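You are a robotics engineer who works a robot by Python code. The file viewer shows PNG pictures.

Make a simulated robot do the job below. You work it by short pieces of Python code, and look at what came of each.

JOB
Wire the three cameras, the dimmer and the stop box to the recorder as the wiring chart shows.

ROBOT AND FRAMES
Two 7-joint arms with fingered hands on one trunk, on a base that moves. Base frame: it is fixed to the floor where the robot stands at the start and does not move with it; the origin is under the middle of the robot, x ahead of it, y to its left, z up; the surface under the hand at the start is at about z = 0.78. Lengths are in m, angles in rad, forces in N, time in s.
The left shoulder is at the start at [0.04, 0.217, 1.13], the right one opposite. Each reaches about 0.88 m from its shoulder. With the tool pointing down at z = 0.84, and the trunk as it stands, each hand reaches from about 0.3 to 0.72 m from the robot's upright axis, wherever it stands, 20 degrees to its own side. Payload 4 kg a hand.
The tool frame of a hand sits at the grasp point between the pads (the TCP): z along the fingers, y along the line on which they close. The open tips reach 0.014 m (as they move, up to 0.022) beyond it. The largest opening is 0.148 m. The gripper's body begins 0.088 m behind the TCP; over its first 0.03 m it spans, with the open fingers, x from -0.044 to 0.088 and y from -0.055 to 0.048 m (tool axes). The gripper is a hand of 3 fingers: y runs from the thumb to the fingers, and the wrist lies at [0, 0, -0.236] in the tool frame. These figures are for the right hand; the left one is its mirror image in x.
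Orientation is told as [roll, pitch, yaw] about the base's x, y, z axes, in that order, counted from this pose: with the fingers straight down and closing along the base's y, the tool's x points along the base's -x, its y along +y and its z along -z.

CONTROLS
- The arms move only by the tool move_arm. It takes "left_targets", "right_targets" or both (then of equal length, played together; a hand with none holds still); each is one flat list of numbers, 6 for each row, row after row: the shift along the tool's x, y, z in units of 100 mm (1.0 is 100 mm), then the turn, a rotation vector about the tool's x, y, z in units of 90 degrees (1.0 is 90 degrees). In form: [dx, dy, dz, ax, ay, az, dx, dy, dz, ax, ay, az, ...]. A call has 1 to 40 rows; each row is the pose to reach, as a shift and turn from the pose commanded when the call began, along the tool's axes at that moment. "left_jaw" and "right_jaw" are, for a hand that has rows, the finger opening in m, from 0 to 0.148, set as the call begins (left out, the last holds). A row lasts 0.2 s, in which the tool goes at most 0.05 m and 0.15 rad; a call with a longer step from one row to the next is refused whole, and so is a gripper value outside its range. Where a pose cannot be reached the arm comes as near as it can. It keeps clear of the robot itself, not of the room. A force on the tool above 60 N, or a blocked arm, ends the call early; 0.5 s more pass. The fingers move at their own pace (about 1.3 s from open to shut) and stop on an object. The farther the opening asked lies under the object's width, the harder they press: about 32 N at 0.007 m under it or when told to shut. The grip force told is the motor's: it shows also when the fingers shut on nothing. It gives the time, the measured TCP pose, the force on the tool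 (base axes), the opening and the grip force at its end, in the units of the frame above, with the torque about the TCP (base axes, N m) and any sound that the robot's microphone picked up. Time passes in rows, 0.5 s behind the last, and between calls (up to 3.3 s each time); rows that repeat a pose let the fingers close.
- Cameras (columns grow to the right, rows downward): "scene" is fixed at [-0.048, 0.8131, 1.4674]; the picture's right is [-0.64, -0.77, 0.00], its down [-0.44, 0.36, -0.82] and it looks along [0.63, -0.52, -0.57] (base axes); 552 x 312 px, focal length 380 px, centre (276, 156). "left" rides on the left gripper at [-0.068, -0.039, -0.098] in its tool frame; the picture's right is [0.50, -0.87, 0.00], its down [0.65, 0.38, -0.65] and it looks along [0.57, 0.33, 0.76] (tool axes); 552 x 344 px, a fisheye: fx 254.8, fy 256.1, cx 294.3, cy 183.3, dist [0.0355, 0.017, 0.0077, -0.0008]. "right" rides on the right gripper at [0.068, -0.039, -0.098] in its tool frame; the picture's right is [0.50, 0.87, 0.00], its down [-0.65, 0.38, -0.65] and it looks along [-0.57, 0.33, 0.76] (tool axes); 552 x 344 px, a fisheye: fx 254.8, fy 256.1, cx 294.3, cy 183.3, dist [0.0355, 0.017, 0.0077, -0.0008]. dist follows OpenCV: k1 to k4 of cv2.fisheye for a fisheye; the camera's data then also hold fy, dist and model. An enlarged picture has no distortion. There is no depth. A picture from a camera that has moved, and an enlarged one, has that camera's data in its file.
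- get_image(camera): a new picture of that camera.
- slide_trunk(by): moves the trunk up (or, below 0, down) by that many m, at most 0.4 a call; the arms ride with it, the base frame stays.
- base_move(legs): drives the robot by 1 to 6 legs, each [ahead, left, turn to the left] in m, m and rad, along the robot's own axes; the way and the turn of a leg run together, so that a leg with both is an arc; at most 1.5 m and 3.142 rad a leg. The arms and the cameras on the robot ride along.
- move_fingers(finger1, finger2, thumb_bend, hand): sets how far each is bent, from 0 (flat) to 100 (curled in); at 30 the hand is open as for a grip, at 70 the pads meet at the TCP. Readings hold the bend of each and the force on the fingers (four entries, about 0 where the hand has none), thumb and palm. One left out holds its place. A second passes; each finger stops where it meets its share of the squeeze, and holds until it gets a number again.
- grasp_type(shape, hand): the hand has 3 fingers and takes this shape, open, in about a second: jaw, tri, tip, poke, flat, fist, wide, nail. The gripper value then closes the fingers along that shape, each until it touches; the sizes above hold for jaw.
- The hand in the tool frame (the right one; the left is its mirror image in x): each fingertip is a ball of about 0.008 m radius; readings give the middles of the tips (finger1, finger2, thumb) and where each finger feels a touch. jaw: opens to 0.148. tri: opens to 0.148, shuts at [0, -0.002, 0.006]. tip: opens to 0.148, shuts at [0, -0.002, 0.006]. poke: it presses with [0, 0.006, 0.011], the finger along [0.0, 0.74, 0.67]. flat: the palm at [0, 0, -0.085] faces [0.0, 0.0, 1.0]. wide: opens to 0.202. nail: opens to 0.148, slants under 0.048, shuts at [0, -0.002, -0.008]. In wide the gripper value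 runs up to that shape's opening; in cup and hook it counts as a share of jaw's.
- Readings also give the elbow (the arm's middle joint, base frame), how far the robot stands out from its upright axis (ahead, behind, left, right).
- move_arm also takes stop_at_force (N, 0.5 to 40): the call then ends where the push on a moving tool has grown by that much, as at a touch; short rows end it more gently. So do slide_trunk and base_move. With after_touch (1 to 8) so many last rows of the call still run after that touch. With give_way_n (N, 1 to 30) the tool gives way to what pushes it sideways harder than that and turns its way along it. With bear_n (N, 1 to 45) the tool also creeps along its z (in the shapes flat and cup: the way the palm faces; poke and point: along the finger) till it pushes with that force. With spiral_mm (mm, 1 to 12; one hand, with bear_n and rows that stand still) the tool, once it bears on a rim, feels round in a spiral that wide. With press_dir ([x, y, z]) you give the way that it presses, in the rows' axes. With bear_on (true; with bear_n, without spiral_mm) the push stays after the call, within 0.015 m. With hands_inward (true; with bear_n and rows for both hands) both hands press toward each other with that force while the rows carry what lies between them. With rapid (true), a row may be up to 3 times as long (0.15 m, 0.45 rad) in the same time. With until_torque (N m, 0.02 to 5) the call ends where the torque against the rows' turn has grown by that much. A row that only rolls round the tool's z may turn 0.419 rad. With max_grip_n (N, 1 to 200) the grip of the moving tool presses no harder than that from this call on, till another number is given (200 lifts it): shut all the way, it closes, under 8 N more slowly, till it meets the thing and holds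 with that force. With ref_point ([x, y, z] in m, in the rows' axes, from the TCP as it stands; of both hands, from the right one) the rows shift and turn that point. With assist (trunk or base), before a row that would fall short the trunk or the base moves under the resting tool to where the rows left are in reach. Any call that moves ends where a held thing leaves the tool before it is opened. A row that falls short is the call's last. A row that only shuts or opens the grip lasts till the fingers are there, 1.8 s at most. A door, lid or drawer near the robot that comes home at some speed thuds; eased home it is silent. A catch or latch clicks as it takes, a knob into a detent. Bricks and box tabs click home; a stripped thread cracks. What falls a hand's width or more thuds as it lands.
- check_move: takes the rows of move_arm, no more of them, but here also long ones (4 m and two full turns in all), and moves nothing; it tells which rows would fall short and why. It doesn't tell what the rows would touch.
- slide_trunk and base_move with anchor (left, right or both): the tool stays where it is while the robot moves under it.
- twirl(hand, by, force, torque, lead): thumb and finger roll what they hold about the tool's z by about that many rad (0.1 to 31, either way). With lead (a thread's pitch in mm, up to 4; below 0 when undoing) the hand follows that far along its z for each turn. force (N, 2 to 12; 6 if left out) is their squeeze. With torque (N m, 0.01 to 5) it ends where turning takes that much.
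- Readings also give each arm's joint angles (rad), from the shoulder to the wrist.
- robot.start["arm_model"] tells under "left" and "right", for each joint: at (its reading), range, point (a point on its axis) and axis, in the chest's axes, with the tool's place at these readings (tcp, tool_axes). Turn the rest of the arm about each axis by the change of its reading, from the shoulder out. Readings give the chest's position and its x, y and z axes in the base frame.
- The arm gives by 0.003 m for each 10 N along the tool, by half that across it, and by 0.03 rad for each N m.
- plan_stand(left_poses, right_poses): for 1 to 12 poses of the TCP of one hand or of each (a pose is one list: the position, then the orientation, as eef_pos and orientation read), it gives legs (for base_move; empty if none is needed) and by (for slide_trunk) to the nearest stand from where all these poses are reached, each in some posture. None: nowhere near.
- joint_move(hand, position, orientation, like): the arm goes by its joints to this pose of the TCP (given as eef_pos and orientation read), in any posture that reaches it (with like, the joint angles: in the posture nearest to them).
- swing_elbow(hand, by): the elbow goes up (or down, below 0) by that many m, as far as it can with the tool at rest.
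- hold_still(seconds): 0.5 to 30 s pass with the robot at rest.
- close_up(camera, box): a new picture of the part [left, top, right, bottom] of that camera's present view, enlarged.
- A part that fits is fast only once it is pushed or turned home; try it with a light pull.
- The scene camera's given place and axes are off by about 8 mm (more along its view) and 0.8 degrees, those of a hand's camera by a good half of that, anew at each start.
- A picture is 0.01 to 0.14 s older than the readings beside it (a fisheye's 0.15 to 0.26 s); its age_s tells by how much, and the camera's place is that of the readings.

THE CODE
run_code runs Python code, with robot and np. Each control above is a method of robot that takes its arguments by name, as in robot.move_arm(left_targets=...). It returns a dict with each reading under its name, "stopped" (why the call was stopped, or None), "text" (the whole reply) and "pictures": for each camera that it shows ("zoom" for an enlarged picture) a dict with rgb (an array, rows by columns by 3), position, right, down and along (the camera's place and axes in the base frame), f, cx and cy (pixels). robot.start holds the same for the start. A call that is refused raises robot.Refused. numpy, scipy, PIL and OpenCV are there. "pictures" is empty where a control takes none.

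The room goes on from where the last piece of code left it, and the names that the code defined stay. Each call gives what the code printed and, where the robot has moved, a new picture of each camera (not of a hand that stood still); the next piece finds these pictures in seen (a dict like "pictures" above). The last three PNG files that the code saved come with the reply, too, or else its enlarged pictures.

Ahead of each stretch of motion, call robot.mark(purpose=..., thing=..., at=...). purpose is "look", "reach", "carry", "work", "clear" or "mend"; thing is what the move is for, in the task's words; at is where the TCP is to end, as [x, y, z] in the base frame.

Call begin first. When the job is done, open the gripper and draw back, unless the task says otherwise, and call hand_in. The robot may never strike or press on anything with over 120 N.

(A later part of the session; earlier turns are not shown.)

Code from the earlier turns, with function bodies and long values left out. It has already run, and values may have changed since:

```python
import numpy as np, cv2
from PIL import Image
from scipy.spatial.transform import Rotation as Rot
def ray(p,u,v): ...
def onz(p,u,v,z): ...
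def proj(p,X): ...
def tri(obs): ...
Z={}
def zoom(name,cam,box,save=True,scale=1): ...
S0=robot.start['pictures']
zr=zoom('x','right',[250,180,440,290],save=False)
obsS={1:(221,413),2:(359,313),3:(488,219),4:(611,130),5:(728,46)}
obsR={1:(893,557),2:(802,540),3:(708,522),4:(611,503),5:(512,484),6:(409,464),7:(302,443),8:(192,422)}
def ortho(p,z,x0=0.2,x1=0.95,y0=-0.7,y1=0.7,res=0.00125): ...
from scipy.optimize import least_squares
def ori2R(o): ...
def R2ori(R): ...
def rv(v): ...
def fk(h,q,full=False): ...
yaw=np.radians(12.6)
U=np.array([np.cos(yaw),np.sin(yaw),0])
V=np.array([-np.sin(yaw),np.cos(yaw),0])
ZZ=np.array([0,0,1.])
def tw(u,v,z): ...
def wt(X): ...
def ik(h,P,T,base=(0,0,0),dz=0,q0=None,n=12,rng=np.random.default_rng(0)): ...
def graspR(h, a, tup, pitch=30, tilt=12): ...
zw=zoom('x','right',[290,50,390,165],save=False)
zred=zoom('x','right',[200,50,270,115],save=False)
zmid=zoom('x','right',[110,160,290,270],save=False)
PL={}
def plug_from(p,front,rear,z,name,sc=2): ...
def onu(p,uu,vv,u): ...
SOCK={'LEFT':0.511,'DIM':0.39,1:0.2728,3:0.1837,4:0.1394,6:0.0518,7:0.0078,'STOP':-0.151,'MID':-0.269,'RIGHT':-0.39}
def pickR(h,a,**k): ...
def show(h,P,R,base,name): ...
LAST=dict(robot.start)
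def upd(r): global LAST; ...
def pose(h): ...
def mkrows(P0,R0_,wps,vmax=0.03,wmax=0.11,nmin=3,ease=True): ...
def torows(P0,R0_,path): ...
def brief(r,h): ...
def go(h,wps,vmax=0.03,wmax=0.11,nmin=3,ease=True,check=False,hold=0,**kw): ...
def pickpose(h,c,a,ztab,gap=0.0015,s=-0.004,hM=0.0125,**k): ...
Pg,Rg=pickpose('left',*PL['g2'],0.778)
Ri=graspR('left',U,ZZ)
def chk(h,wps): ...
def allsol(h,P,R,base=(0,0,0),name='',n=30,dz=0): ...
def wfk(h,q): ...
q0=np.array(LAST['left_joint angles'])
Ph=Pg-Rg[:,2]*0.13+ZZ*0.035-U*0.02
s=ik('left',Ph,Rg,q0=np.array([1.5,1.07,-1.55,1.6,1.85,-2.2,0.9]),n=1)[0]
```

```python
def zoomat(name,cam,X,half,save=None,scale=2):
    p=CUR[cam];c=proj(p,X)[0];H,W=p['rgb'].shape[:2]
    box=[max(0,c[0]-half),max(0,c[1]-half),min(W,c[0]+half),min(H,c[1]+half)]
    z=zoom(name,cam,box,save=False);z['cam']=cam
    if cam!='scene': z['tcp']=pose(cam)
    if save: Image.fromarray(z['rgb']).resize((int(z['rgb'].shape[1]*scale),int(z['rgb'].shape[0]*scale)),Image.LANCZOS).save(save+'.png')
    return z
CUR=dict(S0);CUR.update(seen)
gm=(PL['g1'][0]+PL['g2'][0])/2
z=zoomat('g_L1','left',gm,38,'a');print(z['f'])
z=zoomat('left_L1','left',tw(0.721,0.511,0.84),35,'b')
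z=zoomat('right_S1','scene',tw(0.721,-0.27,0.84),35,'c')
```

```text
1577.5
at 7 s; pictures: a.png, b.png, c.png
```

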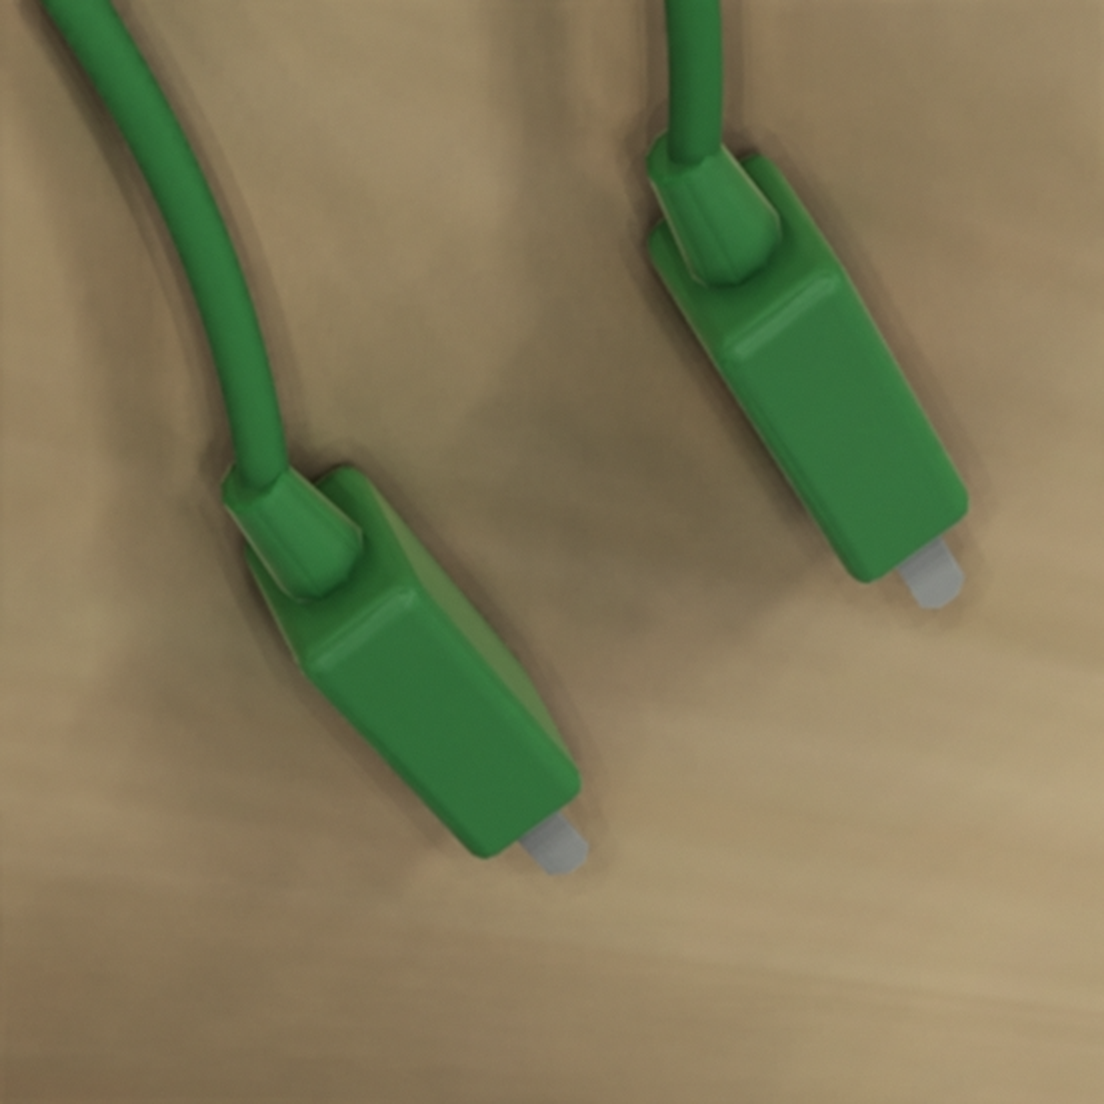

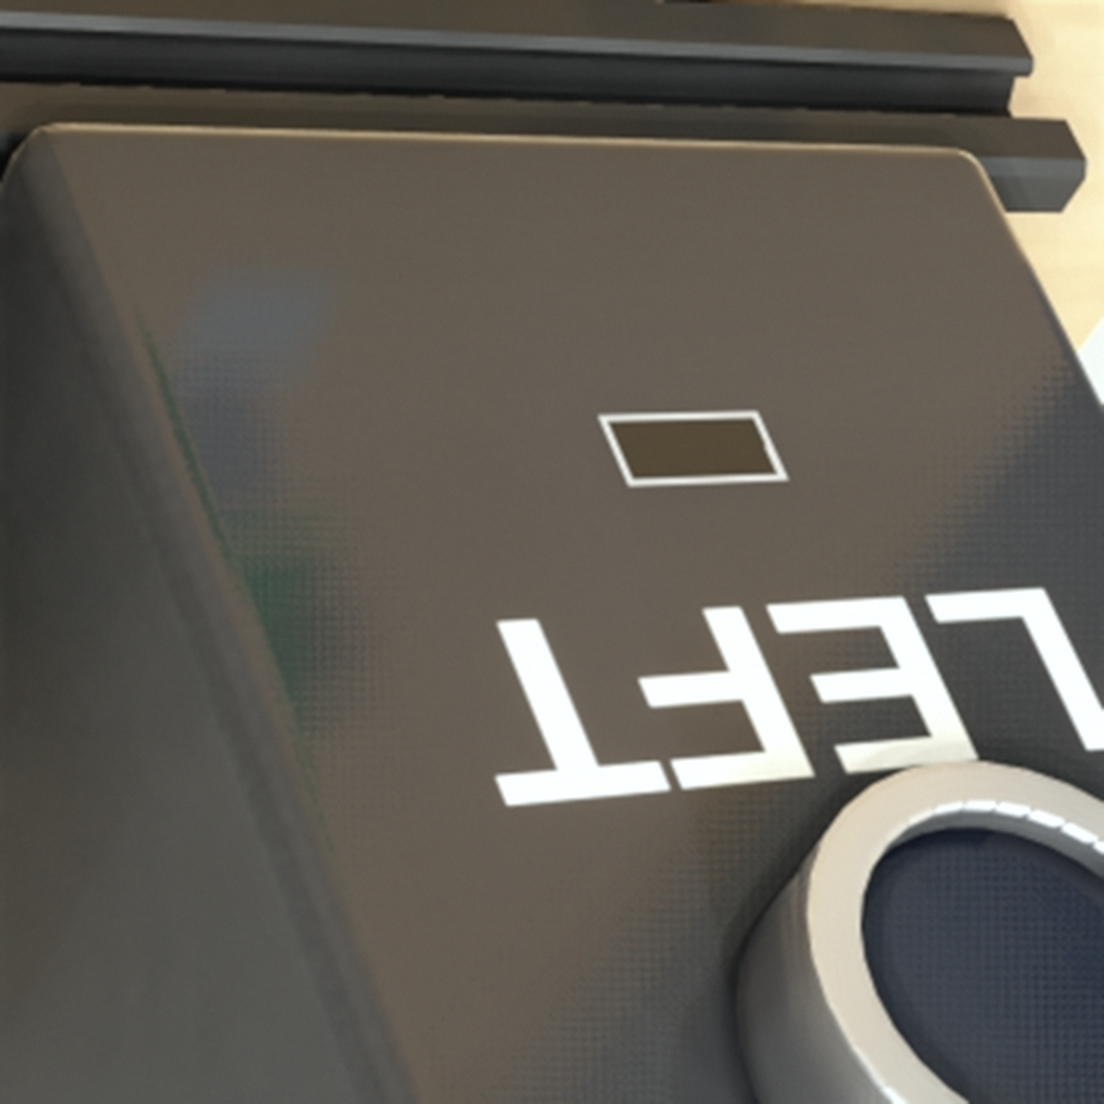

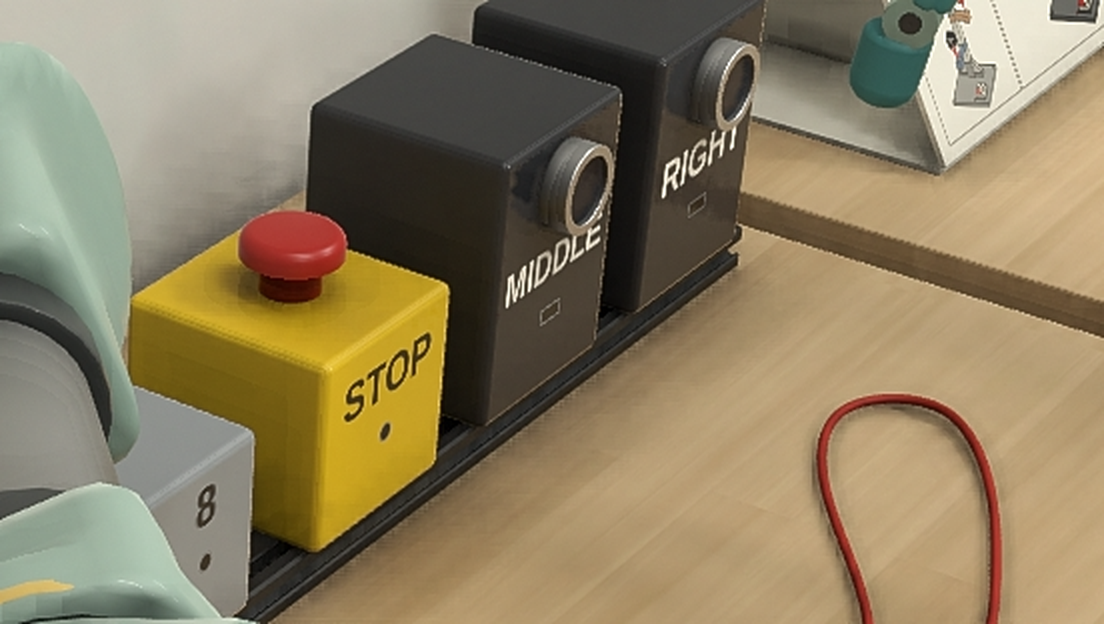

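```python
from scipy.ndimage import map_coordinates, gaussian_filter
from scipy.spatial import ConvexHull
CAL={'scene':np.zeros(6),'left':np.zeros(6),'right':np.zeros(6)}
VN={}   # per-stop pose noise
def camRt(p,cal=None,vn=None):
    C=np.stack([p['right'],p['down'],p['along']],1).astype(float);u_,_,vt=np.linalg.svd(C);C=u_@vt
    d=CAL[p['cam']] if cal is None else cal
    if vn is None: vn=VN.get(p.get('stop'))
    if vn is not None: d=d+vn
    return np.array(p['position'])+C@d[:3],C@rv(d[3:])
def cc(p):
    o,C=camRt(p);q=dict(p);q.update(position=o,right=C[:,0],down=C[:,1],along=C[:,2]);return q
def colmask(rgb,col):
    hsv=cv2.cvtColor(cv2.GaussianBlur(rgb,(0,0),0.8).astype(np.float32)/255,cv2.COLOR_RGB2HSV);H,S,Vv=hsv[...,0],hsv[...,1],hsv[...,2]
    if col=='g': return (H>75)&(H<155)&(S>0.3)
    if col=='b': return (H>200)&(H<260)&(S>0.3)
    if col=='r': return ((H<16)|(H>340))&(S>0.45)
    if col=='y': return (H>38)&(H<62)&(S>0.66)
    if col=='w': return (S<0.27)&(Vv>0.5)&(H<90)
DIM=dict(L=0.030,W=0.019,T=0.012,rho=0.0015,bl=0.009,br0=0.004,br1=0.003,tl=0.009,tw=0.012,tt=0.0045,D=0.014,pd=0.0055)
SG=np.array([[i,j,k] for i in(-1,1) for j in(-1,1) for k in(-1,1)],float)
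def support(part,m,D):
    # m: unit normals in plug frame (x axis, y width, z thickness)
    rad=np.hypot(m[:,1],m[:,2])
    if part=='box': return np.abs(m)@(np.array([D['L'],D['W'],D['T']])/2-D['rho'])+D['rho']
    if part=='cyl': return np.abs(m[:,0])*(D['L']/2-0.0004)+rad*(D['D']/2-0.0004)+0.0004
    if part=='boot': return np.maximum(-m[:,0]*D['L']/2+rad*D['br0'],-m[:,0]*(D['L']/2+D['bl'])+rad*D['br1'])
_sp=np.random.default_rng(1).normal(size=(150,3));_sp/=np.linalg.norm(_sp,axis=1)[:,None]
_an=np.linspace(0,2*np.pi,48,endpoint=False)
def ring(x,r): return np.stack([np.full(48,x),r*np.cos(_an),r*np.sin(_an)],1)
def partpts(part,D):
    if part=='box': return ((SG*(np.array([D['L'],D['W'],D['T']])/2-D['rho']))[:,None]+_sp[None]*D['rho']).reshape(-1,3)
    if part=='cyl': return np.vstack([ring(-D['L']/2,D['D']/2),ring(D['L']/2,D['D']/2)])
    if part=='boot': return np.vstack([ring(-D['L']/2,D['br0']),ring(-D['L']/2-D['bl'],D['br1'])])
    if part=='tongue':
        c=D.get('ch',0.0015);o=[]
        for x,sw,s2 in[(D['L']/2,0,0),(D['L']/2+D['tl']-c,0,0),(D['L']/2+D['tl'],0.001,0.001)]:
            o+=[[x,i*(D['tw']/2-sw),j*(D['tt']/2-s2)] for i in(-1,1) for j in(-1,1)]
        return np.array(o)
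    if part=='pin': return np.vstack([ring(D['L']/2,D['pd']/2),ring(D['L']/2+D['tl']-0.0018,D['pd']/2),ring(D['L']/2+D['tl'],D['pd']/2-0.0014)])
def hull2(q,c,R,part,D):
    uv=proj(q,partpts(part,D)@R.T+c);return uv[ConvexHull(uv).vertices]
def edges(p,c,R,col,w,D=None,parts=None,step=4):
    D=D or DIM;q=cc(p);parts=parts or (['cyl','boot'] if col in'ry' else['box','boot'])
    if ('m'+col) not in p: p['m'+col]=colmask(p['rgb'],col).astype(np.float32)
    if 'sm' not in p: p['sm']=cv2.GaussianBlur(p['rgb'].astype(np.float32),(0,0),0.8)
    M=p['m'+col];I=p['sm'];H,W=M.shape;hs={k:hull2(q,c,R,k,D) for k in parts};out=[]
    for k,hl in hs.items():
        cl=np.vstack([hl,hl[:1]]);s=np.r_[0,np.cumsum(np.linalg.norm(np.diff(cl,axis=0),axis=1))];t=np.arange(0,s[-1],step)
        f=lambda t:np.stack([np.interp(t%s[-1],s,cl[:,0]),np.interp(t%s[-1],s,cl[:,1])],1)
        X=f(t);Tn=f(t+1)-f(t-1);Tn/=np.linalg.norm(Tn,axis=1)[:,None];N=np.stack([Tn[:,1],-Tn[:,0]],1)
        N*=np.sign(((X-hl.mean(0))*N).sum(1))[:,None]
        for x,n,tn in zip(X,N,Tn):
            if not(4<x[0]<W-5 and 4<x[1]<H-5): continue
            if any(cv2.pointPolygonTest(h2.astype(np.float32),(float(x[0]),float(x[1])),True)>-3 for k2,h2 in hs.items() if k2!=k): continue
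            ss=np.arange(-w-4,w+4.01,0.5);pp=x+ss[:,None]*n
            mm=map_coordinates(M,[pp[:,1],pp[:,0]],order=1,mode='nearest')
            pr=np.stack([map_coordinates(I[...,j],[pp[:,1],pp[:,0]],order=1,mode='nearest') for j in range(3)],1)
            g=np.linalg.norm(np.gradient(pr,axis=0),axis=1);ok=np.zeros(len(ss));ok[7:-7]=(mm[:-14]>0.5)&((mm[14:]<0.5)|(col=='w'))
            sc=g*ok*np.exp(-0.5*(ss/(w+1))**2);i=int(np.argmax(sc))
            if sc[i]<1.2 or i<1 or i>=len(ss)-1: continue
            den=g[i-1]-2*g[i]+g[i+1];dl=np.clip(0.5*(g[i-1]-g[i+1])/den,-1,1) if den<0 else 0
            e=x+(ss[i]+0.5*dl)*n
            d0=np.array([(e[0]-p['cx'])/p['f'],(e[1]-p['cy'])/p['f'],1]);m=np.cross(d0,[tn[0],tn[1],0]);m/=np.linalg.norm(m)
            if m[:2]@n<0:m=-m
            out.append((k,m,e))
    return out
def packE(E): return {k:np.array([m for kk,m,e in E if kk==k]) for k in set(e[0] for e in E)}
def eres(o,C,c,R,EP,D):
    r=[]
    for k in sorted(EP):
        m=EP[k]@C.T; r.append(m@(c-o)+support(k,m@R,D))
    return np.concatenate(r) if r else np.zeros(0)
def overlay(p,items,fn=None,E=None,scale=2,pts=None,crop=None):
    q=cc(p);im=cv2.resize(p['rgb'],None,fx=scale,fy=scale,interpolation=cv2.INTER_CUBIC).copy()
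    S=lambda uv:np.round(((np.asarray(uv)+0.5)*scale-0.5)*16).astype(np.int32)
    for c,R,col in items:
        for k in(['cyl','boot','pin'] if col in'ry' else['box','boot','tongue']):
            cv2.polylines(im,[S(hull2(q,c,R,k,DIM))],True,(255,0,255),1,cv2.LINE_AA,4)
    for k,m,e in (E or []): cv2.circle(im,tuple(int(v) for v in S(e)),20,(255,255,0),-1,cv2.LINE_AA,4)
    for X in (pts or []):
        X=np.atleast_2d(X);uv=proj(q,X)
        if len(X)==1: cv2.drawMarker(im,tuple(int(v) for v in S(uv[0])//16),(0,255,255),cv2.MARKER_CROSS,14,1)
        else: cv2.polylines(im,[S(uv)],True,(0,255,255),1,cv2.LINE_AA,4)
    if fn: Image.fromarray(im).save(fn+'.png')
    return im
def standR(psi): 
    a=np.array([np.cos(psi),np.sin(psi),0]);return np.stack([a,ZZ,np.cross(a,ZZ)],1)
def fitplug(ps,c,R,col,ws=(30,15,8,4,3),free=(0,1,2,3,4,5),prior=(0.01,0.3),D=None,verbose=True):
    D=D or DIM;c0,R00=c.copy(),R.copy();free=list(free)
    for w in ws:
        Es=[edges(p,c,R,col,w,D) for p in ps];EPs=[packE(E) for E in Es];cams=[camRt(p) for p in ps]
        px=[np.linalg.norm(c-o)/p['f'] for p,(o,C) in zip(ps,cams)]
        def un(x):
            y=np.zeros(6);y[free]=x;return c+R@y[:3]*0.001,R@rv(y[3:]*0.03)
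        def f(x):
            c1,R1=un(x)
            return np.concatenate([eres(o,C,c1,R1,EP,D)/s/max(0.7,w/6) for (o,C),EP,s in zip(cams,EPs,px)]+[(c1-c0)/prior[0],Rot.from_matrix(R00.T@R1).as_rotvec()/prior[1]])
        r=least_squares(f,np.zeros(len(free)),loss='cauchy');c,R=un(r.x)
    if verbose:
        sd=np.sqrt(np.diag(np.linalg.inv(r.jac.T@r.jac)))*np.array([1,1,1,1.72,1.72,1.72])[free]
        print('  fit n',[len(E) for E in Es],'med px %.2f'%(np.median(np.abs(r.fun))*0.7),'sd(mm,deg)',sd.round(2))
    return c,R,Es
for k,cam,stop in [('blueR','right','R0'),('bwS','scene',None),('gS','scene',None),('portS','scene',None),('leftS','scene',None),('portR','right','R0'),('g_L1','left','L1'),('left_L1','left','L1'),('right_S1','scene',None)]:
    Z[k]['cam']=cam;Z[k]['stop']=stop
for z_ in (zw,zred,zmid,zr): z_['cam']='right';z_['stop']='R0'
def manual_init(p,front,rear,z,sc=2):
    q=cc(p);f=onz(q,front[0]/sc,front[1]/sc,z);r=onz(q,rear[0]/sc,rear[1]/sc,z);return (f+r)/2,np.arctan2(*(f-r)[[1,0]])
c,psi=manual_init(Z['g_L1'],(915,538),(775,312),0.797);print(c,np.degrees(psi));c[2]-=0.0095
c,R,Es=fitplug([Z['g_L1']],c,standR(psi),'g',ws=(12,8,4,3));print(c,R)
overlay(Z['g_L1'],[(c,R,'g')],'a',Es[0])
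c,a=PL['b1'];c,R,Es=fitplug([Z['blueR']],c-ZZ*0.0095,standR(np.arctan2(a[1],a[0])),'b',ws=(12,8,4,3));print(c,R)
_=overlay(Z['blueR'],[(c,R,'b')],'b',Es[0])
```

```text
[0.4803 0.6384 0.797 ] 70.5265260164462
  fit n [135] med px 0.25 sd(mm,deg) [0.66 0.7  0.03 0.18 0.1  0.5 ]
[0.4817 0.6419 0.7847] [[ 0.3384  0.0042  0.941 ]
 [ 0.941  -0.0074 -0.3384]
 [ 0.0056  1.     -0.0065]]
  fit n [116] med px 0.24 sd(mm,deg) [0.14 1.28 0.62 0.54 0.27 0.49]
[0.5852 0.1131 0.7756] [[ 0.4565 -0.1028 -0.8838]
 [-0.8894 -0.0782 -0.4503]
 [-0.0228  0.9916 -0.1272]]
at 7 s; pictures: a.png, b.png
```

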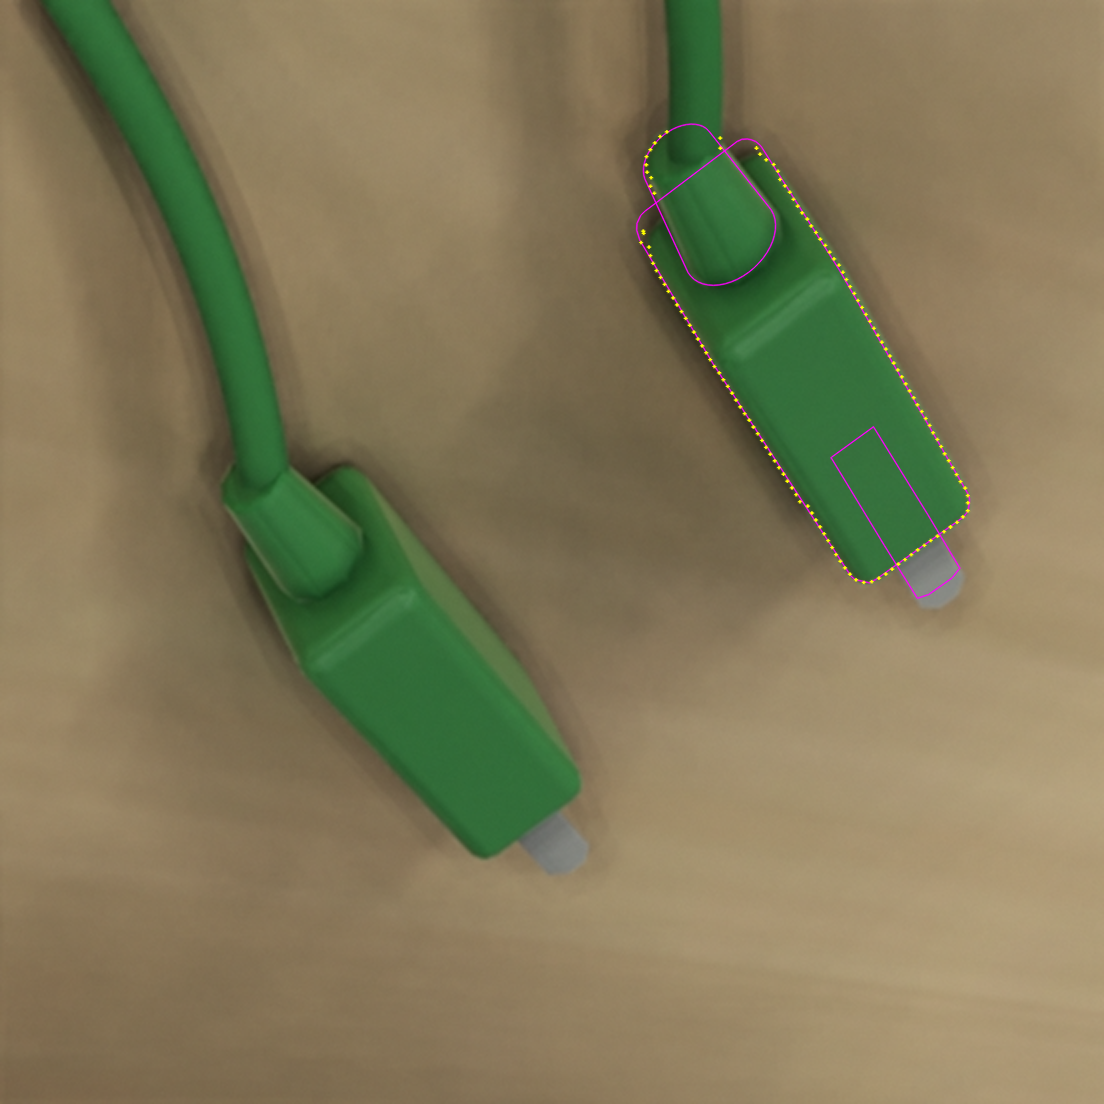

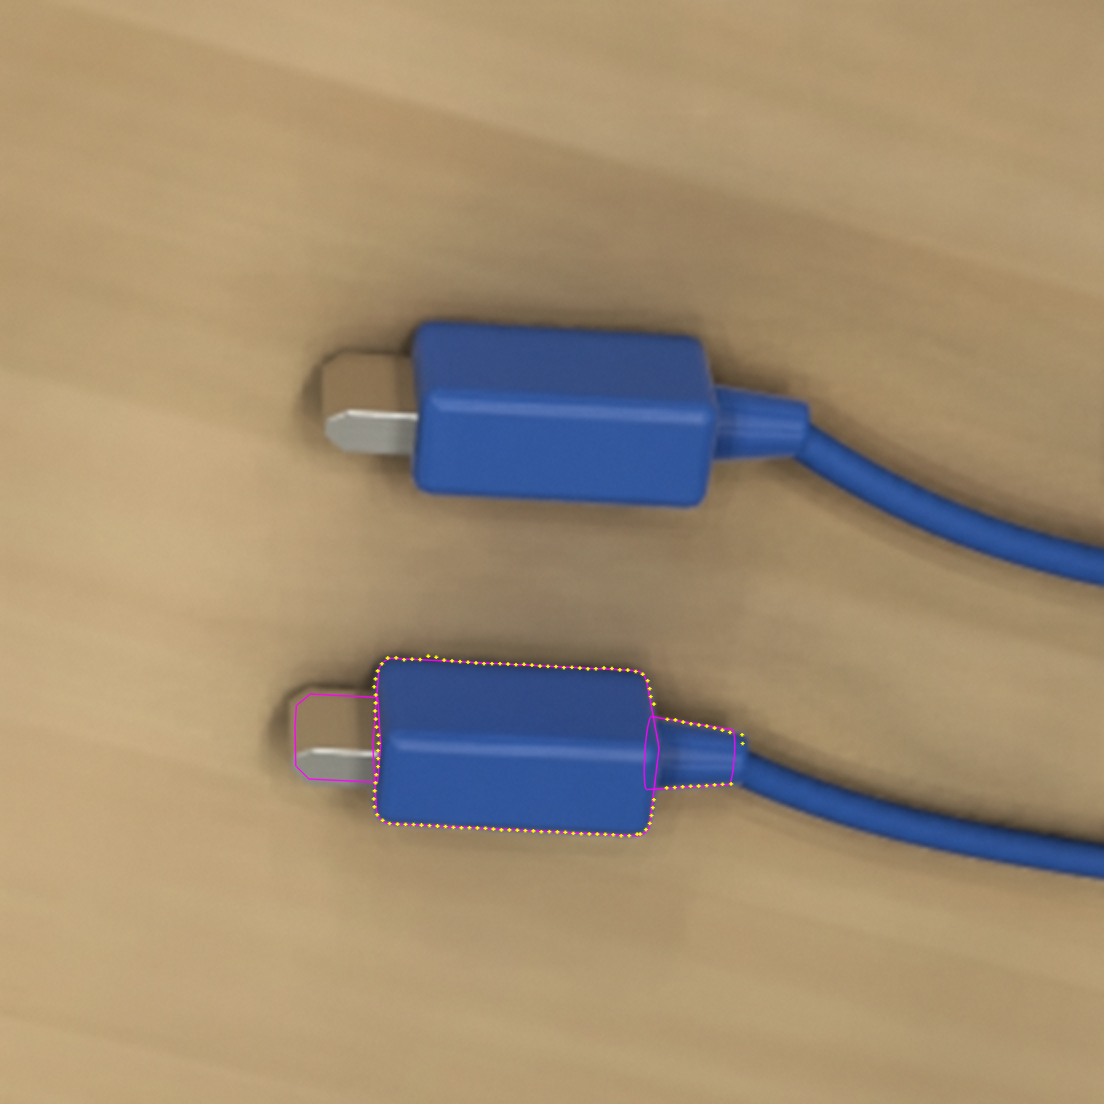

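```python
SK={k:np.array([0.7212,v,0.832]) for k,v in SOCK.items()}
SK.update({2:np.array([0.7212,0.228,0.832]),5:np.array([0.7212,0.0957,0.832]),8:np.array([0.7212,-0.036,0.832])})
SW={k:tw(*v) for k,v in SK.items()}   # world positions
ROUND=(1,7,8,'STOP','DIM');CAMS=('LEFT','MID','RIGHT')
def blob(p,name,guess=None,tolmm=6):
    q=cc(p);X=SW[name];g=proj(q,X)[0] if guess is None else np.array(guess,float)
    s=p['f']/((X-q['position'])@q['along'])*0.001
    G=cv2.GaussianBlur(p['rgb'].astype(np.float32).mean(2),(0,0),0.6);H,W=G.shape;rr=int((tolmm+10)*s)+2
    x0,y0,x1,y1=max(0,int(g[0])-rr),max(0,int(g[1])-rr),min(W,int(g[0])+rr),min(H,int(g[1])+rr)
    if x1-x0<8 or y1-y0<8: return None
    up=4;A=cv2.resize(G[y0:y1,x0:x1],None,fx=up,fy=up,interpolation=cv2.INTER_CUBIC);bg=np.median(A)
    ex=cv2.contourArea(proj(q,sockoutline(name)).astype(np.float32))*up*up
    best=None
    for fr in ([0.25,0.12,0.4] if name in CAMS else [0.5]):
        if name in CAMS: Mk=A>bg+fr*(A.max()-bg)
        else: Mk=A<(bg+np.percentile(A,0.5))/2
        cs,_=cv2.findContours(Mk.astype(np.uint8),cv2.RETR_EXTERNAL,cv2.CHAIN_APPROX_NONE)
        for c_ in cs:
            hl=cv2.convexHull(c_);m=cv2.moments(hl)
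            if not(0.6*ex<m['m00']<2.0*ex) or cv2.contourArea(c_)<0.9*m['m00']: continue
            ce=(np.array([m['m10'],m['m01']])/m['m00']+0.5)/up-0.5+[x0,y0];d=np.linalg.norm(ce-g)
            if d<tolmm*s and(best is None or d<best[0]): best=(d,ce,m['m00']/ex)
        if best: break
    return None if best is None else best[1]
def sockoutline(name):
    X=SW[name]
    if name in ROUND: return X+0.00325*(np.cos(_an)[:,None]*V+np.sin(_an)[:,None]*ZZ)
    return X+np.array([[1,1],[1,-1],[-1,-1],[-1,1]])@np.stack([0.0065*V,0.00265*ZZ])
SOBS=[]
def addsock(p,name,guess=None,**k):
    b=blob(p,name,guess,**k);print('  sock',name,p['cam'],None if b is None else (b.round(1),(b-proj(cc(p),SW[name])[0]).round(1)))
    if b is not None: SOBS.append((p,name,b))
    return b
def zs_(cam,X,half,stop,save=None,name='x',scale=2):
    z=zoomat(name,cam,X,half,save,scale);z['stop']=None if cam=='scene' else stop;return z
for k in range(1,6): addsock(Z['portS'],k,np.array(obsS[k])/2)
for k in range(2,9): addsock(zr,k,np.array(obsR[k])/2)
addsock(zmid,'STOP',(387,235));addsock(zmid,'MID',(213,201))
addsock(Z['leftS'],'LEFT',(165,274));addsock(Z['leftS'],'DIM',(379,119))
addsock(Z['left_L1'],'LEFT',(346,224))
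for k,g in {8:(102,281),'STOP':(192,216),'MID':(275,156),'RIGHT':(348,102)}.items(): addsock(Z['right_S1'],k,g)
z=zs_('left',SW['DIM'],30,'L1');addsock(z,'DIM',tolmm=9)
z=zs_('left',SW[1],25,'L1');addsock(z,1,tolmm=9)
print(pose('right')[0],robot.start['right_eef_pos'],LAST['chest position'],LAST['robot x, y, heading'])
Image.fromarray(z['rgb']).save('a.png')
```

```text
sock 1 scene (array([110.3, 206.4]), array([-0.2, -0.4]))
  sock 2 scene (array([179.1, 156.5]), array([-1., -1.]))
  sock 3 scene (array([244. , 109.3]), array([-1.3, -2.2]))
  sock 4 scene (array([305.5,  64.6]), array([-1.5, -3.2]))
  sock 5 scene (array([363.9,  22.3]), array([-0.9, -4.6]))
  sock 2 right (array([400.4, 269.7]), array([-0.9, -1.5]))
  sock 3 right (array([353.8, 260.7]), array([-0.5, -0.8]))
  sock 4 right (array([305.5, 251.3]), array([-0.1, -0.3]))
  sock 5 right (array([255.6, 241.6]), array([-0.3,  0.2]))
  sock 6 right (array([204.1, 231.6]), array([-0.3,  0.8]))
  sock 7 right (array([150.8, 221.4]), array([-0.1,  1.4]))
  sock 8 right (array([ 95.7, 210.6]), array([-0.2,  2. ]))
  sock STOP right (array([387.1, 234.8]), array([-1.2,  3.3]))
  sock MID right (array([213.6, 201.1]), array([-3.8,  4.6]))
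  sock LEFT scene (array([164.4, 274.3]), array([0.4, 6.4]))
  sock DIM scene (array([378.7, 118.6]), array([0.6, 2.3]))
  sock LEFT left (array([345.9, 223.6]), array([ 79.6, -15.7]))
  sock 8 scene (array([102.3, 280.7]), array([-0.7, -5.8]))
  sock STOP scene (array([192.2, 215.3]), array([-0.3, -7.8]))
  sock MID scene None
  sock RIGHT scene None
  sock DIM left None
  sock 1 left None
[ 0.453  -0.0043  1.0629] [0.453, -0.0038, 1.0631] [0.0049, 0.0017, 1.1292] [-0.0004, -0.0024, -0.001]
at 7 s; pictures: a.png
```

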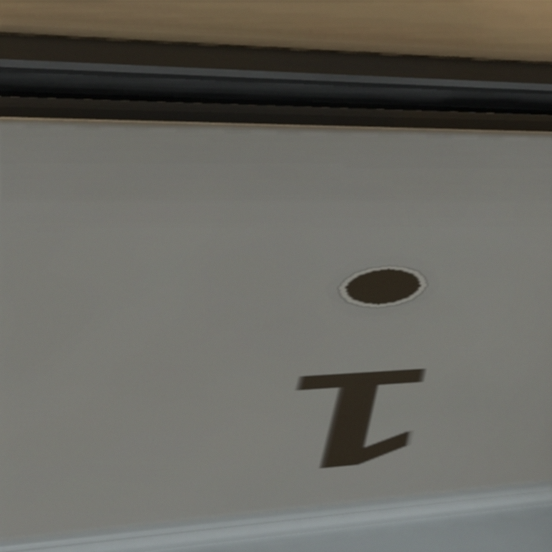

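```python
addsock(z,1,(383,287))
z=zs_('left',SW['DIM'],30,'L1');addsock(z,'DIM',tolmm=14)
SOBS.append((Z['right_S1'],'MID',np.array([549.5,312])/2-0.25));SOBS.append((Z['right_S1'],'RIGHT',np.array([697,204])/2-0.25))
ZT=0.778
PW={n:np.array([PL[n][0][0],PL[n][0][1],np.arctan2(PL[n][1][1],PL[n][1][0])]) for n in PL}
def plugpose(n,x=None,zt=None,D=None):
    x=PW[n] if x is None else x;D=D or DIM;zt=ZT if zt is None else zt
    return np.array([x[0],x[1],zt+(D['D'] if n[0] in'ry' else D['W'])/2]),standR(x[2])
POBS=[]
def addplug(p,n,ws=(40,20,10,5,3),show=None,init=None):
    c,R=plugpose(n)
    if init is not None: c=c+init
    c,R,Es=fitplug([p],c,R,n[0],ws=ws,free=(0,1,2,4))
    POBS.append((p,n,packE(Es[0])))
    if show: overlay(p,[(c,R,n[0])],show,Es[0])
    return c,R
def blobinit(p,n):
    q=cc(p);c,R=plugpose(n);M=colmask(p['rgb'],n[0]).astype(np.uint8);s=p['f']/((c-q['position'])@q['along'])*0.001
    k=int(8.5*s)|1;Mo=cv2.morphologyEx(M,cv2.MORPH_OPEN,cv2.getStructuringElement(cv2.MORPH_ELLIPSE,(k,k)))
    nn,lab,stt,cen=cv2.connectedComponentsWithStats(Mo);g=proj(q,c)[0];i=1+np.argmin(np.linalg.norm(cen[1:]-g,axis=1))
    return onz(q,*cen[i],c[2])-c
zgl0=zoomat
lg=robot.start['pictures']['left'];
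for p,ns in[(Z['g_L1'],['g1','g2']),(Z['gS'],['g1','g2']),(Z['blueR'],['b1','b2']),(Z['bwS'],['b1','w1','w2']),(zw,['w1','w2']),(zred,['r1','r2'])]:
    for n in ns: 
        d=blobinit(p,n);print(n,p['cam'],d);addplug(p,n,ws=(10,6,3),init=d)
def BA(dims=('L','W','T','rho','bl','br0','br1','D'),verbose=True):
    global ZT,yaw,U,V,ROW
    names=list(SW);stops=sorted({p['stop'] for p,_,_ in SOBS+POBS if p['stop']});pn=sorted({n for _,n,_ in POBS})
    x0=np.r_[CAL['scene'],CAL['left'],CAL['right'],ROW,ZT,np.concatenate([[SW[k]@V,SW[k]@U-ROW[1],SW[k][2]-ROW[2]] for k in names]),np.concatenate([VN.get(s,np.zeros(6)) for s in stops]),np.concatenate([PW[n] for n in pn]),[DIM[d] for d in dims]]
    def un(x):
        cal={'scene':x[0:6],'left':x[6:12],'right':x[12:18]};row=x[18:21];zt=x[21];i=22
        Uu=np.array([np.cos(row[0]),np.sin(row[0]),0]);Vv=np.cross(ZZ,Uu);sk=x[i:i+3*len(names)].reshape(-1,3);i+=3*len(names)
        sw={k:Vv*s[0]+Uu*(row[1]+s[1])+ZZ*(row[2]+s[2]) for k,s in zip(names,sk)}
        vn={s:x[i+6*j:i+6*j+6] for j,s in enumerate(stops)};i+=6*len(stops)
        pw={n:x[i+3*j:i+3*j+3] for j,n in enumerate(pn)};i+=3*len(pn)
        D=dict(DIM);D.update(zip(dims,x[i:]));return cal,row,zt,sk,sw,vn,pw,D
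    def f(x,parts=False):
        cal,row,zt,sk,sw,vn,pw,D=un(x);rs=[];rp=[];cache={}
        def cam(p):
            k=(p['cam'],p['stop'])
            if k not in cache: cache[k]=camRt(p,cal[p['cam']],vn.get(p['stop'],np.zeros(6)))
            return cache[k]
        for p,k,b in SOBS:
            o,C=cam(p);y=C.T@(sw[k]-o);sg=np.hypot(0.35,p['f']*0.00025)
            rs.append((np.array([p['cx']+p['f']*y[0]/y[2],p['cy']+p['f']*y[1]/y[2]])-b)/sg)
        for p,n,EP in POBS:
            o,C=cam(p);c,R=plugpose(n,pw[n],zt,D);rp.append(eres(o,C,c,R,EP,D)/(np.linalg.norm(c-o)/p['f'])/2.0)
        rec=[sk[names.index(k)][0] for k in range(1,9)]
        pr=[cal['scene']/np.r_[[0.006]*3,[0.009]*3],cal['left']/np.r_[[0.003]*3,[0.005]*3],cal['right']/np.r_[[0.003]*3,[0.005]*3],
            np.concatenate([s[1:]/(0.00003 if isinstance(k,int) else 0.0005) for k,s in zip(names,sk)]),np.diff(rec,2)/0.00003,[(zt-0.78)/0.005]]
        pr+=[vn[s]/np.r_[[0.0004]*3,[0.0015]*3] for s in stops]+[np.array([(D[d]-DIM[d])/0.002 for d in dims])]
        if parts: return rs,rp
        return np.concatenate(rs+rp+pr)
    r=least_squares(f,x0,loss='soft_l1',x_scale=0.001,max_nfev=25)
    cal,row,zt,sk,sw,vn,pw,D=un(r.x);sd=np.sqrt(np.diag(np.linalg.pinv(r.jac.T@r.jac)))
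    CAL.update(cal);ROW=row;ZT=zt;SW.update(sw);VN.update(vn);PW.update(pw);DIM.update(D)
    yaw=row[0];U=np.array([np.cos(yaw),np.sin(yaw),0]);V=np.cross(ZZ,U)
    if verbose:
        for j,k in enumerate(['scene','left','right']): print(k,(cal[k][:3]*1000).round(1),np.degrees(cal[k][3:]).round(2),'sd',(sd[6*j:6*j+3]*1000).round(1))
        print('row yaw %.2f u %.4f z %.4f table %.4f'%(np.degrees(row[0]),row[1],row[2],zt),'sd',sd[18:22].round(4))
        print({k:wt(v).round(4).tolist() for k,v in SW.items()})
        print({d:round(D[d]*1000,2) for d in dims})
        rs,rp=f(r.x,True);print('sock rms %.2f max %.2f'%(np.sqrt(np.mean(np.square(rs))),np.abs(rs).max()),'plug',[(n,p['cam'][0],round(float(np.median(np.abs(e)))*2,2)) for (p,n,_),e in zip(POBS,rp)])
        print({s:((v[:3]*1000).round(1).tolist(),np.degrees(v[3:]).round(2).tolist()) for s,v in vn.items()})
ROW=np.array([yaw,0.7212,0.832])
BA()
```

```text
sock 1 left (array([382.6, 286.2]), array([76.3,  7.2]))
  sock DIM left (array([381.8, 275.9]), array([84.6, -5. ]))
g1 left [-0.0036  0.0041  0.    ]
  fit n [130] med px 1.17 sd(mm,deg) [0.64 0.64 0.12 0.22]
g2 left [-0.0044  0.0036  0.    ]
  fit n [134] med px 0.30 sd(mm,deg) [0.42 0.42 0.02 0.09]
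g1 scene [-0.0001 -0.      0.    ]
  fit n [86] med px 1.28 sd(mm,deg) [0.19 3.2  2.83 0.45]
g2 scene [-0.0005 -0.0001  0.    ]
  fit n [89] med px 1.30 sd(mm,deg) [0.26 3.58 2.92 0.35]
b1 right [0.0005 0.0013 0.    ]
  fit n [86] med px 0.73 sd(mm,deg) [0.18 1.3  0.82 0.5 ]
b2 right [0.0004 0.0013 0.    ]
  fit n [107] med px 1.36 sd(mm,deg) [0.75 8.82 4.61 0.22]
b1 scene [-0.0005 -0.0003  0.    ]
  fit n [34] med px 0.20 sd(mm,deg) [7.6  5.5  1.94 0.55]
w1 scene [-0.0014 -0.0068  0.    ]
  fit n [33] med px 0.35 sd(mm,deg) [8.65 6.59 1.9  1.27]
w2 scene [-0.0024 -0.0072  0.    ]
  fit n [35] med px 0.44 sd(mm,deg) [9.32 7.16 1.57 0.69]
w1 right [-0.0005  0.0023  0.    ]
  fit n [74] med px 1.28 sd(mm,deg) [0.85 3.7  1.24 0.36]
w2 right [-0.0008  0.0021  0.    ]
  fit n [75] med px 1.18 sd(mm,deg) [0.55 2.18 0.47 1.24]
r1 right [ 0.0011 -0.0015  0.    ]
  fit n [104] med px 0.83 sd(mm,deg) [0.44 1.47 0.46 0.16]
r2 right [ 0.0014 -0.0016  0.    ]
  fit n [111] med px 0.57 sd(mm,deg) [0.39 1.33 0.35 0.37]
scene [-0.3  0.1  1.2] [-0.   -0.05 -0.04] sd [4.3 4.1 5.2]
left [-2.6  0.8 -1.5] [-0.03 -0.06  0.01] sd [3.8 2.4 2.8]
right [-0.  -0.4 -0.4] [ 0.    0.02 -0.02] sd [2.9 2.5 2.5]
row yaw 12.68 u 0.7223 z 0.8326 table 0.7779 sd [0.005  0.0038 0.0028 0.003 ]
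{'LEFT': [0.7214, 0.5116, 0.8322], 'DIM': [0.7221, 0.391, 0.8328], 1: [0.7223, 0.273, 0.8326], 3: [0.7223, 0.1841, 0.8326], 4: [0.7223, 0.1398, 0.8326], 6: [0.7223, 0.0516, 0.8326], 7: [0.7223, 0.0075, 0.8326], 'STOP': [0.7225, -0.1512, 0.8329], 'MID': [0.7224, -0.2693, 0.833], 'RIGHT': [0.7224, -0.39, 0.8327], 2: [0.7223, 0.2285, 0.8326], 5: [0.7223, 0.0957, 0.8326], 8: [0.7223, -0.0365, 0.8326]}
{'L': np.float64(29.5), 'W': np.float64(18.35), 'T': np.float64(11.66), 'rho': np.float64(2.1), 'bl': np.float64(9.94), 'br0': np.float64(3.86), 'br1': np.float64(2.79), 'D': np.float64(12.97)}
sock rms 10.66 max 51.03 plug [('g1', 'l', 0.97), ('g2', 'l', 0.86), ('g1', 's', 0.7), ('g2', 's', 1.04), ('b1', 'r', 0.53), ('b2', 'r', 0.65), ('b1', 's', 0.54), ('w1', 's', 3.22), ('w2', 's', 4.73), ('w1', 'r', 0.62), ('w2', 'r', 0.65), ('r1', 'r', 0.58), ('r2', 'r', 0.13)]
{'L1': ([-2.4, 0.7, -1.3], [-0.03, -0.06, 0.01]), 'R0': ([-0.0, -0.3, -0.4], [0.0, 0.02, -0.02])}
at 7 s; pictures: 034_zoom.png
```

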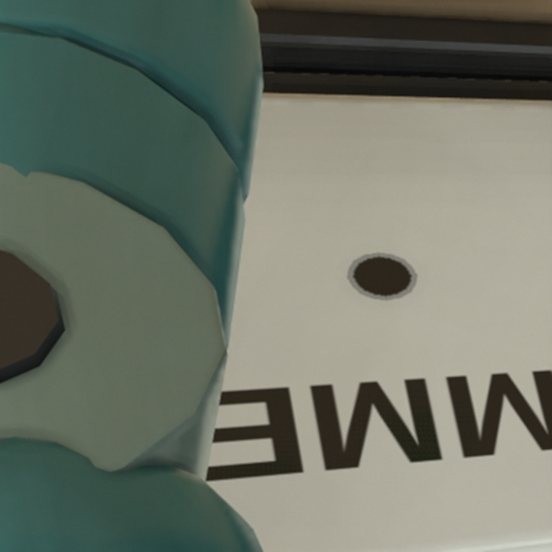

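```python
import inspect
def gn(f,x0,nrob,eps=1e-6,it=8,c=2.0):
    x=x0.copy()
    for k in range(it):
        r=f(x);w=np.ones(len(r))
        if k>1: w[:nrob]=1/np.sqrt(1+(r[:nrob]/c)**2)
        J=np.stack([(f(x+eps*e)-r)/eps for e in np.eye(len(x))],1)*w[:,None]
        dx=np.linalg.lstsq(J,-r*w,rcond=None)[0];x+=dx
        if k>3 and np.abs(dx).max()<2e-6: break
    return x,np.sqrt(np.diag(np.linalg.pinv(J.T@J)))
DIM0=dict(L=0.030,W=0.019,T=0.012,rho=0.0015,bl=0.01,br0=0.004,br1=0.003,D=0.013)
VSIG=[0.0004,0.0015]
def BA(dims=('L','W','T','rho','bl','br0','br1','D'),verbose=True,useplugs=True):
    global ZT,yaw,U,V,ROW
    PO=POBS if useplugs else []
    names=list(SW);stops=sorted({p['stop'] for p,_,_ in SOBS+PO if p['stop']});pn=sorted({n for _,n,_ in PO})
    x0=np.r_[CAL['scene'],CAL['left'],CAL['right'],ROW,ZT,np.concatenate([[SW[k]@V,SW[k]@U-ROW[1],SW[k][2]-ROW[2]] for k in names]),np.concatenate([VN.get(s,np.zeros(6)) for s in stops]),np.concatenate([PW[n] for n in pn]+[[]]),[DIM[d] for d in dims]]
    def un(x):
        cal={'scene':x[0:6],'left':x[6:12],'right':x[12:18]};row=x[18:21];zt=x[21];i=22
        Uu=np.array([np.cos(row[0]),np.sin(row[0]),0]);Vv=np.array([-Uu[1],Uu[0],0]);sk=x[i:i+3*len(names)].reshape(-1,3);i+=3*len(names)
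        sw={k:Vv*s[0]+Uu*(row[1]+s[1])+ZZ*(row[2]+s[2]) for k,s in zip(names,sk)}
        vn={s:x[i+6*j:i+6*j+6] for j,s in enumerate(stops)};i+=6*len(stops)
        pw={n:x[i+3*j:i+3*j+3] for j,n in enumerate(pn)};i+=3*len(pn)
        D=dict(DIM);D.update(zip(dims,x[i:]));return cal,row,zt,sk,sw,vn,pw,D
    memo={}
    def f(x,parts=False):
        cal,row,zt,sk,sw,vn,pw,D=un(x);rs=[];rp=[]
        def cam(p):
            v=vn.get(p['stop'],np.zeros(6));k=(p['cam'],p['stop'],(cal[p['cam']]+v).tobytes())
            if k not in memo: memo[k]=camRt(p,cal[p['cam']],v)
            return memo[k]
        for p,k,b in SOBS:
            o,C=cam(p);y=C.T@(sw[k]-o);sg=np.hypot(0.35,p['f']*0.00025)
            rs.append((np.array([p['cx']+p['f']*y[0]/y[2],p['cy']+p['f']*y[1]/y[2]])-b)/sg)
        for p,n,EP in PO:
            o,C=cam(p);c,R=plugpose(n,pw[n],zt,D);rp.append(eres(o,C,c,R,EP,D)/(np.linalg.norm(c-o)/p['f'])/2.0)
        rec=[sk[names.index(k)][0] for k in range(1,9)]
        pr=[cal['scene']/np.r_[[0.006]*3,[0.009]*3],cal['left']/np.r_[[0.003]*3,[0.005]*3],cal['right']/np.r_[[0.003]*3,[0.005]*3],
            np.concatenate([s[1:]/(0.00003 if isinstance(k,int) else 0.0003) for k,s in zip(names,sk)]),np.diff(rec,2)/0.00003,[(zt-0.78)/0.005]]
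        pr+=[vn[s]/np.r_[[VSIG[0]]*3,[VSIG[1]]*3] for s in stops]+[np.array([(D[d]-DIM0[d])/0.002 for d in dims])]
        if parts: return rs,rp
        return np.concatenate(rs+rp+pr)
    rs,rp=f(x0,True);x,sd=gn(f,x0,sum(len(e) for e in rs+rp),c=1.0)
    cal,row,zt,sk,sw,vn,pw,D=un(x)
    CAL.update(cal);ROW=row;ZT=zt;SW.update(sw);VN.update(vn);PW.update(pw);DIM.update(D)
    yaw=row[0];U=np.array([np.cos(yaw),np.sin(yaw),0]);V=np.cross(ZZ,U)
    if verbose:
        for j,k in enumerate(['scene','left','right']): print(k,(cal[k][:3]*1000).round(1),np.degrees(cal[k][3:]).round(2),'sd',(sd[6*j:6*j+3]*1000).round(1))
        print('row yaw %.2f u %.4f z %.4f table %.4f'%(np.degrees(row[0]),row[1],row[2],zt),'sd',sd[18:22].round(4))
        print({k:wt(v).round(4).tolist() for k,v in SW.items()})
        print({d:round(float(D[d])*1000,2) for d in dims})
        rs,rp=f(x,True);print('sock rms %.2f max %.2f'%(np.sqrt(np.mean(np.square(rs))),np.abs(rs).max()),'plug',[(n,p['cam'][0],round(float(np.median(np.abs(e)))*2,2)) for (p,n,_),e in zip(PO,rp)])
        print({s:((v[:3]*1000).round(1).tolist(),np.degrees(v[3:]).round(2).tolist()) for s,v in list(vn.items())[-6:]})
def reextract(w):
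    for i,(p,n,_) in enumerate(POBS):
        POBS[i]=(p,n,packE(edges(p,*plugpose(n),n[0],w)))
POBS=[o for o in POBS if not(o[1][0]=='w' and o[0]['cam']=='scene')]
BA(verbose=False)
for w in(8,4,3): reextract(w);BA(verbose=(w==3))
overlay(Z['g_L1'],[(*plugpose(n),'g') for n in('g1','g2')],'a')
_=overlay(Z['bwS'],[(*plugpose(n),n[0]) for n in('b1','w1','w2','r1','r2')],'b')
```

```text
scene [-3.  -0.7  4. ] [-0.26 -0.08 -0.31] sd [3.5 3.2 4.5]
left [-3.1 -1.4  2.2] [-0.09  0.    0.22] sd [2.2 2.1 2.3]
right [ 2.1  0.8 -5.2] [-0.08  0.39 -0.19] sd [2.6 2.3 2.2]
row yaw 13.61 u 0.7229 z 0.8335 table 0.7778 sd [0.0033 0.0029 0.0024 0.0025]
{'LEFT': [0.7229, 0.5058, 0.8335], 'DIM': [0.7229, 0.385, 0.8335], 1: [0.7229, 0.268, 0.8335], 3: [0.7229, 0.1794, 0.8335], 4: [0.7229, 0.1351, 0.8335], 6: [0.7229, 0.0465, 0.8335], 7: [0.7229, 0.0021, 0.8335], 'STOP': [0.7229, -0.1593, 0.8335], 'MID': [0.7229, -0.2807, 0.8334], 'RIGHT': [0.723, -0.4026, 0.8335], 2: [0.7229, 0.2237, 0.8335], 5: [0.7229, 0.0908, 0.8335], 8: [0.7229, -0.0422, 0.8335]}
{'L': 29.81, 'W': 17.2, 'T': 11.81, 'rho': 1.89, 'bl': 10.17, 'br0': 3.93, 'br1': 2.59, 'D': 12.98}
sock rms 0.17 max 0.44 plug [('g1', 'l', 0.28), ('g2', 'l', 0.32), ('g1', 's', 0.32), ('g2', 's', 0.25), ('b1', 'r', 0.25), ('b2', 'r', 0.21), ('b1', 's', 0.14), ('w1', 'r', 0.21), ('w2', 'r', 0.16), ('r1', 'r', 0.16), ('r2', 'r', 0.19)]
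{'L1': ([-0.1, -0.0, 0.0], [-0.01, 0.0, 0.02]), 'R0': ([0.0, 0.0, -0.1], [-0.01, 0.03, -0.02])}
at 7 s; pictures: a.png, b.png
```

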